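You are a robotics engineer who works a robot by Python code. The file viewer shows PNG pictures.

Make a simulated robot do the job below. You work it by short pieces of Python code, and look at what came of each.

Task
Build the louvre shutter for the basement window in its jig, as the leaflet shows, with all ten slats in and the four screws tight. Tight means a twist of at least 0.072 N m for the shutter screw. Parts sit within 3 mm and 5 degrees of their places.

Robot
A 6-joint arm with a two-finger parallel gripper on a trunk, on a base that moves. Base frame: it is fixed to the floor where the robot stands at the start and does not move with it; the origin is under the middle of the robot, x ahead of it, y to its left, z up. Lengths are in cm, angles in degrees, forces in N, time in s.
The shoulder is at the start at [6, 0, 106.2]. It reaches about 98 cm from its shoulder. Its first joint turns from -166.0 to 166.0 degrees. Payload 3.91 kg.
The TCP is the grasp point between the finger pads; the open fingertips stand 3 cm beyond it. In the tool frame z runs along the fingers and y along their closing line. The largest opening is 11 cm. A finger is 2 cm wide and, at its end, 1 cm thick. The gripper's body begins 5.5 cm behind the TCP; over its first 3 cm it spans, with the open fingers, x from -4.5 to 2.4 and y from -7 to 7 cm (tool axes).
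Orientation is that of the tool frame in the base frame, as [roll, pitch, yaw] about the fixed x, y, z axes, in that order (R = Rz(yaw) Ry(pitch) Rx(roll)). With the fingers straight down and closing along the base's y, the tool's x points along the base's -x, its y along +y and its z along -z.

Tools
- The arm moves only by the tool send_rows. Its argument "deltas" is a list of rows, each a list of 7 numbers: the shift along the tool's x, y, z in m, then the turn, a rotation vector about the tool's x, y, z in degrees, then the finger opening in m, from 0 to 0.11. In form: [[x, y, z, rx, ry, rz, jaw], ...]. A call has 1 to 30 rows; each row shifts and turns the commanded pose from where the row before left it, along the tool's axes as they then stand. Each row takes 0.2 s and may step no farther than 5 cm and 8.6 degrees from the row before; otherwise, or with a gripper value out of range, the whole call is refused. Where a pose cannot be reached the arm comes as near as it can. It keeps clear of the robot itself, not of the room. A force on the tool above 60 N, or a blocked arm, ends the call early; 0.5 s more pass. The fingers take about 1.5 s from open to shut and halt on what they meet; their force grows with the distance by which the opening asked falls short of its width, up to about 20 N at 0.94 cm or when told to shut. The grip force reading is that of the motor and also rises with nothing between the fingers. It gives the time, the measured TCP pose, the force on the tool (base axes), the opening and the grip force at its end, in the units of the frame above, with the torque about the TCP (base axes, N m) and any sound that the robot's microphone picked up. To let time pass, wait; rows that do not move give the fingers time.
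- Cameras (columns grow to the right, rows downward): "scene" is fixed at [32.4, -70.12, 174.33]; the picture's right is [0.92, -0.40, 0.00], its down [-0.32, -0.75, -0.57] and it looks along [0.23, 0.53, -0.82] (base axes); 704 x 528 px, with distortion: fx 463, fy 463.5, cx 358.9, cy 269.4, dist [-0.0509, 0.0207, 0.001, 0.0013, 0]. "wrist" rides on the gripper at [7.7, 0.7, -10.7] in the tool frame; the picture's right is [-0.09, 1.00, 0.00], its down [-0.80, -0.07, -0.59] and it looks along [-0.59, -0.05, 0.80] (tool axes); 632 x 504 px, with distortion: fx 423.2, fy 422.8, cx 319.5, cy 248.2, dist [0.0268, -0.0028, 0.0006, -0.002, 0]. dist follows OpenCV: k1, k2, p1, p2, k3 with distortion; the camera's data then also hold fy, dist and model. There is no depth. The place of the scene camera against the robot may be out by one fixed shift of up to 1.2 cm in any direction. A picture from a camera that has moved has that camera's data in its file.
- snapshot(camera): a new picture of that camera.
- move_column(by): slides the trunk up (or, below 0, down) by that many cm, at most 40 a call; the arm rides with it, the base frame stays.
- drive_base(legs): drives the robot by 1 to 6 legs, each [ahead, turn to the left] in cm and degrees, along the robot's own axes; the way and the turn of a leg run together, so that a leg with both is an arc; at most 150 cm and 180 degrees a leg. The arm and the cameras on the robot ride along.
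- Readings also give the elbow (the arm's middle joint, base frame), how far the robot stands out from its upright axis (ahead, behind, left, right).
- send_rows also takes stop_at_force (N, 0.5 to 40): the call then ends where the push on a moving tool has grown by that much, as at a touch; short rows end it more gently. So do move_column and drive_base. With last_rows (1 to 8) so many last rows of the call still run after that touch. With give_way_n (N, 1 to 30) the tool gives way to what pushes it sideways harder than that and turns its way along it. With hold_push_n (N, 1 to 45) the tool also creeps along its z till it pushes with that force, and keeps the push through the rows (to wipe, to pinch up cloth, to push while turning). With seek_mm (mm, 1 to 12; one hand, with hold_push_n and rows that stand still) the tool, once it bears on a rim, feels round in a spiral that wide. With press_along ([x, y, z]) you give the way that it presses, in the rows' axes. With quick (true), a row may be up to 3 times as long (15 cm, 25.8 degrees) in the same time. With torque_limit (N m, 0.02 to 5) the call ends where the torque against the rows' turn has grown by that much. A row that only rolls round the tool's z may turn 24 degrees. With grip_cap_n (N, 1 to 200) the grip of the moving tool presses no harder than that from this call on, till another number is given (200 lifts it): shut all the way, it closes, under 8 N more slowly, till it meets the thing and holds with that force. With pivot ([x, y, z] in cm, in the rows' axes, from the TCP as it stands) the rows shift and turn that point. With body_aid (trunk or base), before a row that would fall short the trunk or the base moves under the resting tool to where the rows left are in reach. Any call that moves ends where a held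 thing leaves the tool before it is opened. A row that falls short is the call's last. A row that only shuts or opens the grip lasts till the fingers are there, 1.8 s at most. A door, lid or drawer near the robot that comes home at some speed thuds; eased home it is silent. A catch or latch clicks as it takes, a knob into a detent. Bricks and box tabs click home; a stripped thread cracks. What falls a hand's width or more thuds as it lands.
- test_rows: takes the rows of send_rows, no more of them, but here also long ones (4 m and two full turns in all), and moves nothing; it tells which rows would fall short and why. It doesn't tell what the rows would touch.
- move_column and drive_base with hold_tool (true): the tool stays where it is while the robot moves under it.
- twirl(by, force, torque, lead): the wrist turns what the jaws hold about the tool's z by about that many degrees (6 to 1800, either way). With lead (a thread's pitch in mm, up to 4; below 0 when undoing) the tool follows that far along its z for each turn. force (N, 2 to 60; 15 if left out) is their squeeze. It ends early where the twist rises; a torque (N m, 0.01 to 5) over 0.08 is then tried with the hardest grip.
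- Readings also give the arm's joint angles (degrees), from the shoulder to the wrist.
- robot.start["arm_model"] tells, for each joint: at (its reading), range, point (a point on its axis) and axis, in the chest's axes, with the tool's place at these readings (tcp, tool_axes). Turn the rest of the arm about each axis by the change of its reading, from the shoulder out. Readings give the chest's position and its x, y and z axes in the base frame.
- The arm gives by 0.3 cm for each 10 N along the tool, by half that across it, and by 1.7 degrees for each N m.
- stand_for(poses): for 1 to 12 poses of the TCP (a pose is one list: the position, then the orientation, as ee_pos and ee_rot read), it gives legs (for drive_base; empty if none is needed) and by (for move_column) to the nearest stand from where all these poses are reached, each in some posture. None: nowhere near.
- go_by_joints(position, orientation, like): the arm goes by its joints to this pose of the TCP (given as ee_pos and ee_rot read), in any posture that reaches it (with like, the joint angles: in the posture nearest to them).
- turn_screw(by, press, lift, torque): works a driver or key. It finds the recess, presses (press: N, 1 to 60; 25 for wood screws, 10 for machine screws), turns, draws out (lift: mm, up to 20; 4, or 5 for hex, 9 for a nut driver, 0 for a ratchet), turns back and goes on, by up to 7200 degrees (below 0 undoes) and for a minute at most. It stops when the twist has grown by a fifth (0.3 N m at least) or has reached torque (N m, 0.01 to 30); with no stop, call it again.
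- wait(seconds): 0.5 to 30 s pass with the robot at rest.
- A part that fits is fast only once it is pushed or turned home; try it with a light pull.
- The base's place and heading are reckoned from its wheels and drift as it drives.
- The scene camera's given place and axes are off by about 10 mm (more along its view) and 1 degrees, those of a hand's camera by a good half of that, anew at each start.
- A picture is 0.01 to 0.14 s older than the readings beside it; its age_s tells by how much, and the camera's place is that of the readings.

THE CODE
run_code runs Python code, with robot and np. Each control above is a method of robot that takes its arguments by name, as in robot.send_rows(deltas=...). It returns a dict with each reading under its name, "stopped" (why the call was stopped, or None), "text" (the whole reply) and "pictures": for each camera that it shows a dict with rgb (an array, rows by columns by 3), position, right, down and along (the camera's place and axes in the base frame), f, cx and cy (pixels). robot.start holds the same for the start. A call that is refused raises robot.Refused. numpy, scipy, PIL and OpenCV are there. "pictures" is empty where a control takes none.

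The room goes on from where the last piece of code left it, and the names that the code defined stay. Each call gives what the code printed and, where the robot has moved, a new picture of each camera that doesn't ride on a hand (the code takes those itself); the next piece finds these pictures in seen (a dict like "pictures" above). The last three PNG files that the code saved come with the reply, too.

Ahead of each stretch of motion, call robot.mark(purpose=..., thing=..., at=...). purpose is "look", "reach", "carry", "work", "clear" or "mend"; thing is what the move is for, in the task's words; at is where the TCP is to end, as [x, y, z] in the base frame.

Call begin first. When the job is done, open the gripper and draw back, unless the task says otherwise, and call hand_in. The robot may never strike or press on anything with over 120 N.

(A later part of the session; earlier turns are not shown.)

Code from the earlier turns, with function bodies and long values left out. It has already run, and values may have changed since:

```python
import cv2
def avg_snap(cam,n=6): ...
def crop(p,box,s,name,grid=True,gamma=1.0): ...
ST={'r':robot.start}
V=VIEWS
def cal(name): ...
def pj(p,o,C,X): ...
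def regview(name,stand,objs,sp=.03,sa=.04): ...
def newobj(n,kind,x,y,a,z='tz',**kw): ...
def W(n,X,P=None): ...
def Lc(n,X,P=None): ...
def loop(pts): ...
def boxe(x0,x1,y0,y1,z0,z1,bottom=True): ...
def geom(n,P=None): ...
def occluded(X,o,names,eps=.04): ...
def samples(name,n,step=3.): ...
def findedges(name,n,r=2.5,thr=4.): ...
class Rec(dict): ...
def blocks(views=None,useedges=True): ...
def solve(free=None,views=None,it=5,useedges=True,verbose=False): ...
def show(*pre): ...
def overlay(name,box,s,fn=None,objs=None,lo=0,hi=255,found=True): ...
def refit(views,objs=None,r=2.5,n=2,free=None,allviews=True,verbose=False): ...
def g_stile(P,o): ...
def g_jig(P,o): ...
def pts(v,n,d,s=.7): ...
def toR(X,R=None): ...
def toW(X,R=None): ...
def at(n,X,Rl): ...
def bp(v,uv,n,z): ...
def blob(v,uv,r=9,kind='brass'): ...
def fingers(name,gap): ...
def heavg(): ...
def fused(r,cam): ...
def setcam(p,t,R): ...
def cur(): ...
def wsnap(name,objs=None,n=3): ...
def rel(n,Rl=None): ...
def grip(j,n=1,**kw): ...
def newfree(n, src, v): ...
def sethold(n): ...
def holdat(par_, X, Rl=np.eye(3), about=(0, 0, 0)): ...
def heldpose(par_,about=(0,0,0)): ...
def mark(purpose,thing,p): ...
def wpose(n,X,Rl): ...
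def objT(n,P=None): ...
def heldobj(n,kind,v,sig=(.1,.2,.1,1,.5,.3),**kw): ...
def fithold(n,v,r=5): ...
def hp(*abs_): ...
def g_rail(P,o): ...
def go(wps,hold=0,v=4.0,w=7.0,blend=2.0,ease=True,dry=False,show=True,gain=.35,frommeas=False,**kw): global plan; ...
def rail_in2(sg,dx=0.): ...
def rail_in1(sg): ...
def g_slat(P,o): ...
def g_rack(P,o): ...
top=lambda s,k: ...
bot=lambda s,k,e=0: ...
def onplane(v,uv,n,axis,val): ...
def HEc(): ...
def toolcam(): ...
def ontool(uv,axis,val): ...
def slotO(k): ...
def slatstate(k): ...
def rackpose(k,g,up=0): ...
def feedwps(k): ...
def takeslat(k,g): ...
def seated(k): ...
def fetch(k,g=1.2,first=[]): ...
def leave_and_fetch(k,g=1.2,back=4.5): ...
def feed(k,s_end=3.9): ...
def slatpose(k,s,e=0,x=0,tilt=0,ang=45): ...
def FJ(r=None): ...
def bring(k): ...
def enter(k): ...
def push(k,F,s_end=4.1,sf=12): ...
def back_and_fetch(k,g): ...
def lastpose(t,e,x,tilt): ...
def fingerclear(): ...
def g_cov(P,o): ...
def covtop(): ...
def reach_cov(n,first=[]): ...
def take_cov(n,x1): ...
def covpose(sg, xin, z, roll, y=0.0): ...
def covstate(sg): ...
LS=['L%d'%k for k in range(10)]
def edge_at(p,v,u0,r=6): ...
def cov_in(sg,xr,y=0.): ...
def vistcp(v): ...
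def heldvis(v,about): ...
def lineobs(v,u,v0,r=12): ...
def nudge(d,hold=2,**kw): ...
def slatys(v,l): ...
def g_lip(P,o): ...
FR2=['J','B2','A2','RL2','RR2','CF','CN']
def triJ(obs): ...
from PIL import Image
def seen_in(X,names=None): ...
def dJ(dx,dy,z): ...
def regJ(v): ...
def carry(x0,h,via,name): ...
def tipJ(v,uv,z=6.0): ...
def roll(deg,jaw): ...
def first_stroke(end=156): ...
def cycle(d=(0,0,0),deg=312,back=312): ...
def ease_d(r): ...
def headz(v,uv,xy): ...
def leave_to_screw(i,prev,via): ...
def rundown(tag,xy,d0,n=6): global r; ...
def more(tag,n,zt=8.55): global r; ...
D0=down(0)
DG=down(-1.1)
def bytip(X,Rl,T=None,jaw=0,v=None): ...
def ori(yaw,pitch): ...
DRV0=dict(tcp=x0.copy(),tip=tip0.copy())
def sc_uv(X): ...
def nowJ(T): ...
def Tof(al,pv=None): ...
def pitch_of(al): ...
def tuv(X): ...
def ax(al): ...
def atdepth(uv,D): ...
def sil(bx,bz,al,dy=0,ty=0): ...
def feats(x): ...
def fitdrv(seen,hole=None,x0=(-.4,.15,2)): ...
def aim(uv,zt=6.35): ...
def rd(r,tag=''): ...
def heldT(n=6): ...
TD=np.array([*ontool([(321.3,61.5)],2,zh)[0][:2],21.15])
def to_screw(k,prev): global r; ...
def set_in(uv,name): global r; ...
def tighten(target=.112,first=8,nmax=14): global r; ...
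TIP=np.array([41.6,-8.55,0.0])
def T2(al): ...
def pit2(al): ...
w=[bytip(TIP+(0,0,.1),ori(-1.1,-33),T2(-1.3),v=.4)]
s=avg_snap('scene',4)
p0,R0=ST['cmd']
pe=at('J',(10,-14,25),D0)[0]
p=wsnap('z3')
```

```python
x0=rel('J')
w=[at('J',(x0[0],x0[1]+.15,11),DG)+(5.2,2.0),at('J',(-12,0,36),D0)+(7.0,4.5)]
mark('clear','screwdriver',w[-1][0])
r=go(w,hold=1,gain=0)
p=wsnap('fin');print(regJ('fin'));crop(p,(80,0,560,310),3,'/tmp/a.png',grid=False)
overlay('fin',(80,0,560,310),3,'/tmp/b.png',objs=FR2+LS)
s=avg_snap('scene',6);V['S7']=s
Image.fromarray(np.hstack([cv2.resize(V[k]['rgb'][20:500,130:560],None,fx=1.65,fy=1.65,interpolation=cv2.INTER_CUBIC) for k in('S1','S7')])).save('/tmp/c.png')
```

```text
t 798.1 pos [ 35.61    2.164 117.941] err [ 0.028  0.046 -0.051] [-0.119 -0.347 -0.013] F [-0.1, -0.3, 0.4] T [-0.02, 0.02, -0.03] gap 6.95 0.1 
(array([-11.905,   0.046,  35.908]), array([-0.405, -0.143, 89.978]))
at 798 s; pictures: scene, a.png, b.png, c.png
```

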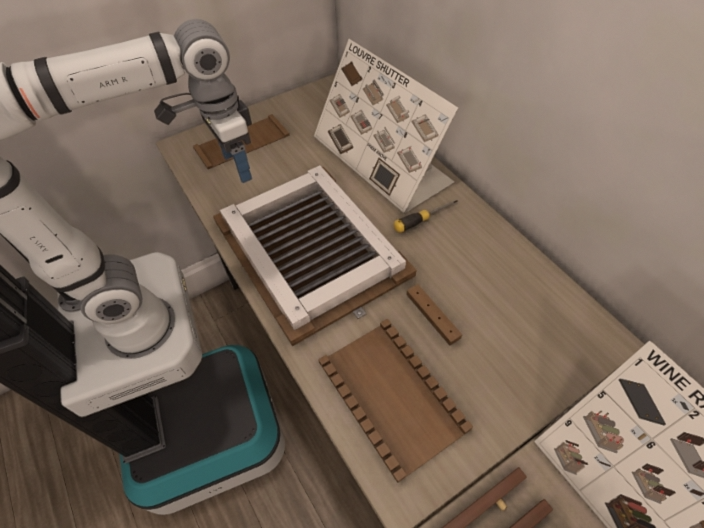

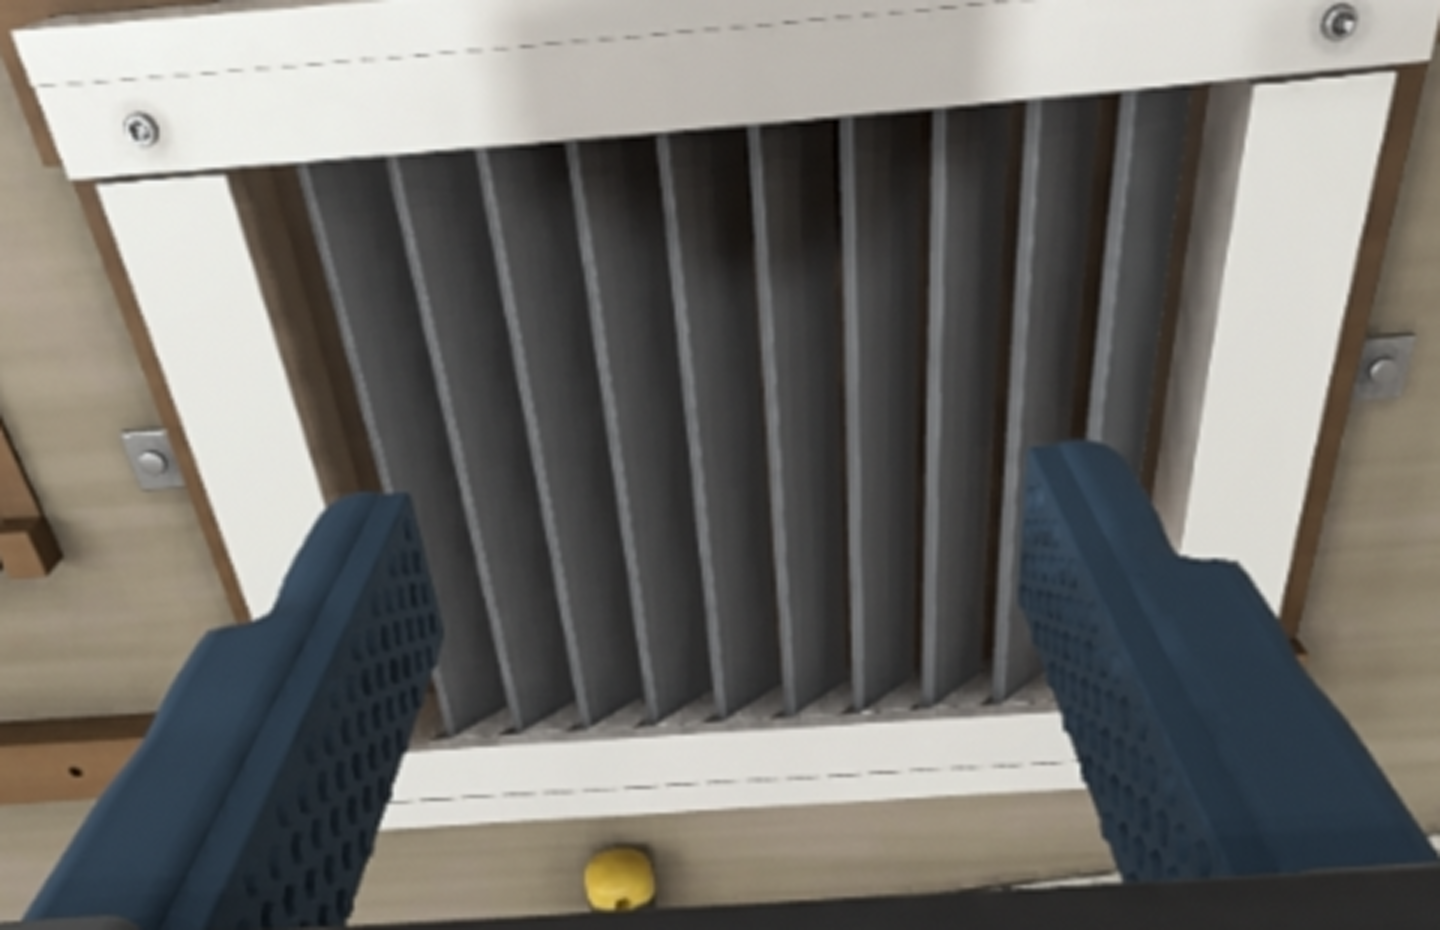

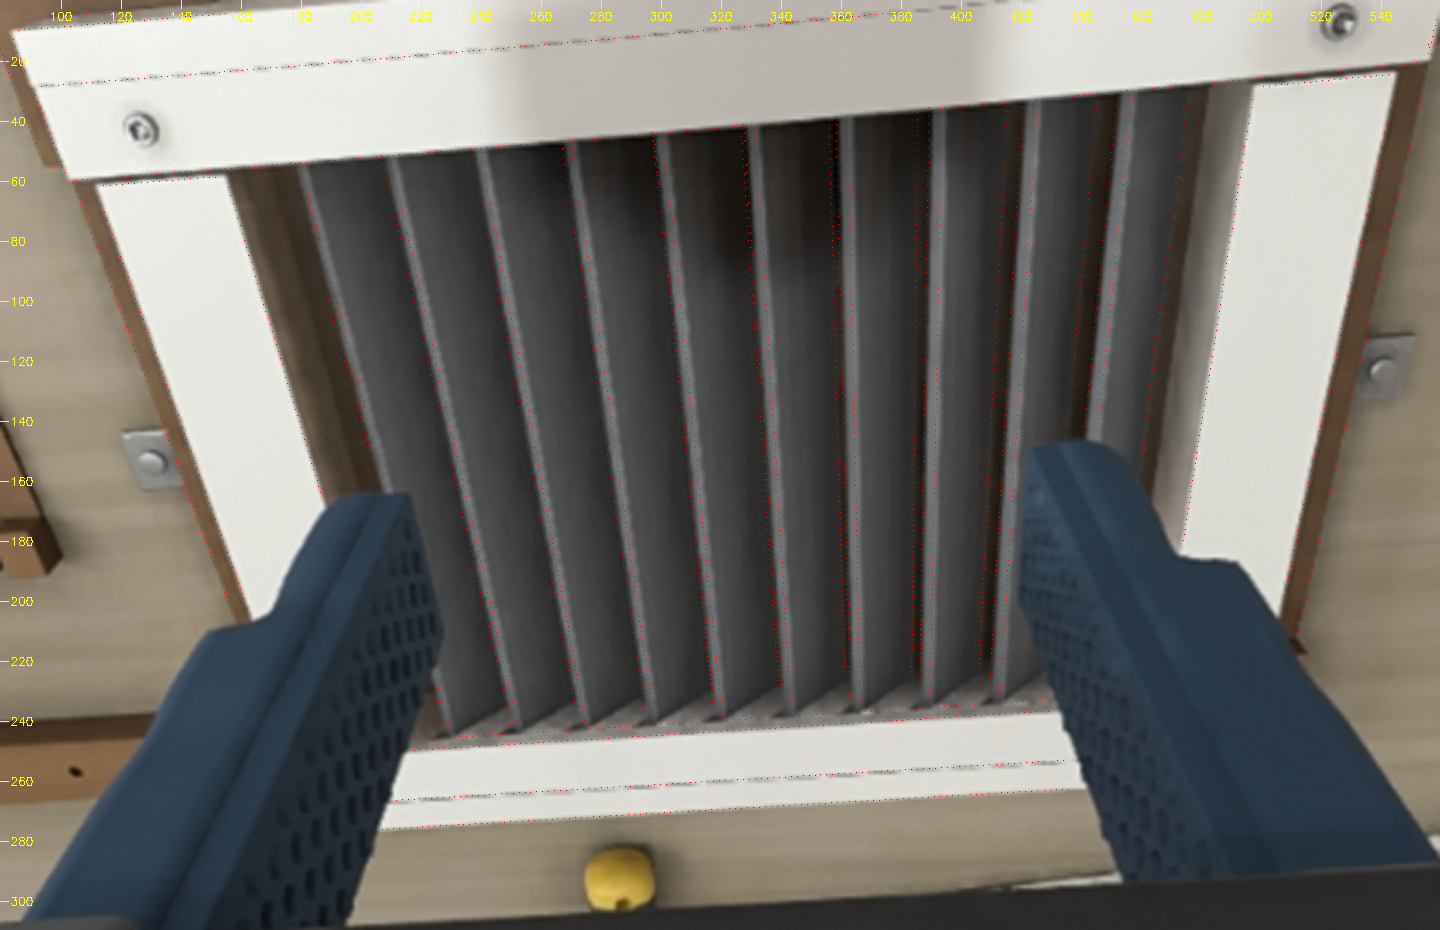

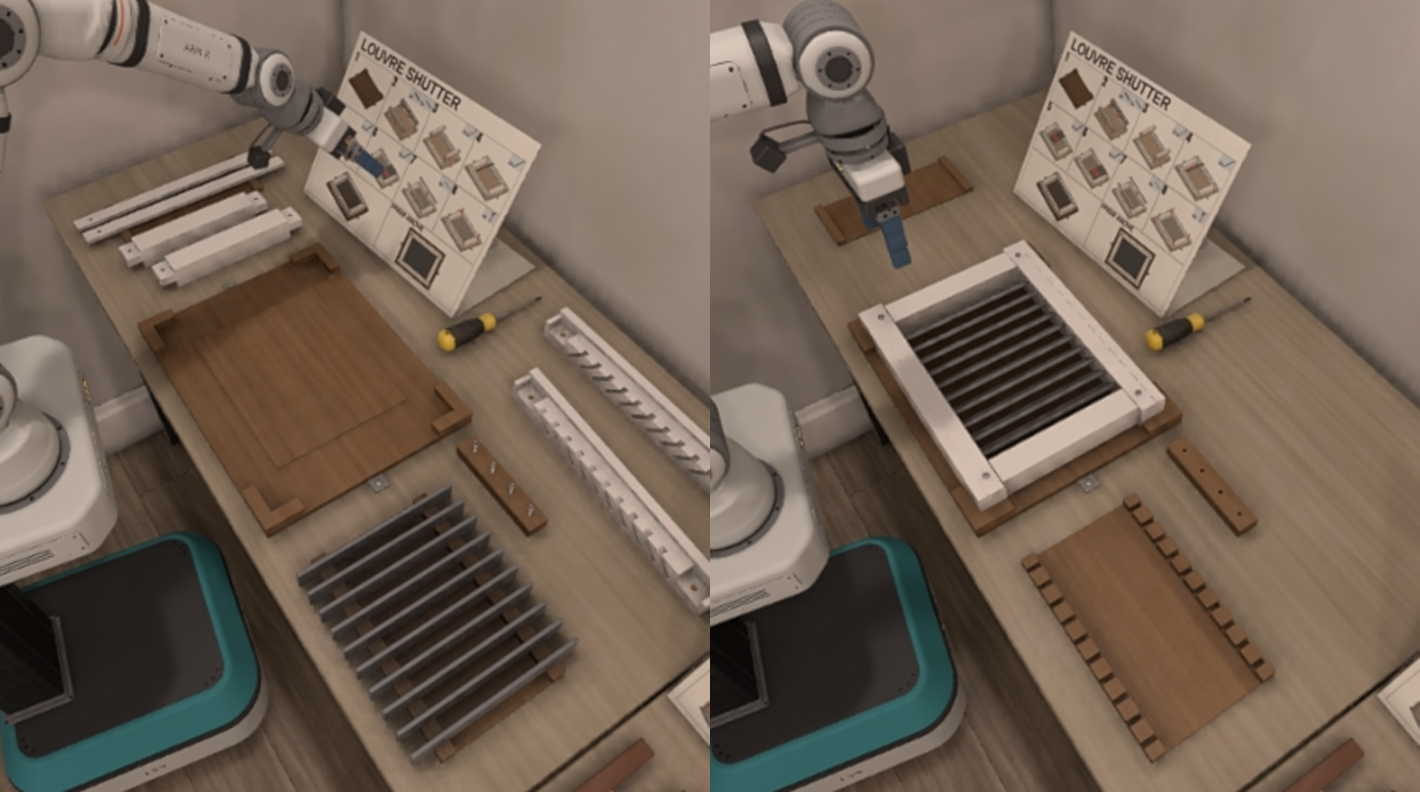

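Request:
hand_in()

```text
Handed in.
```

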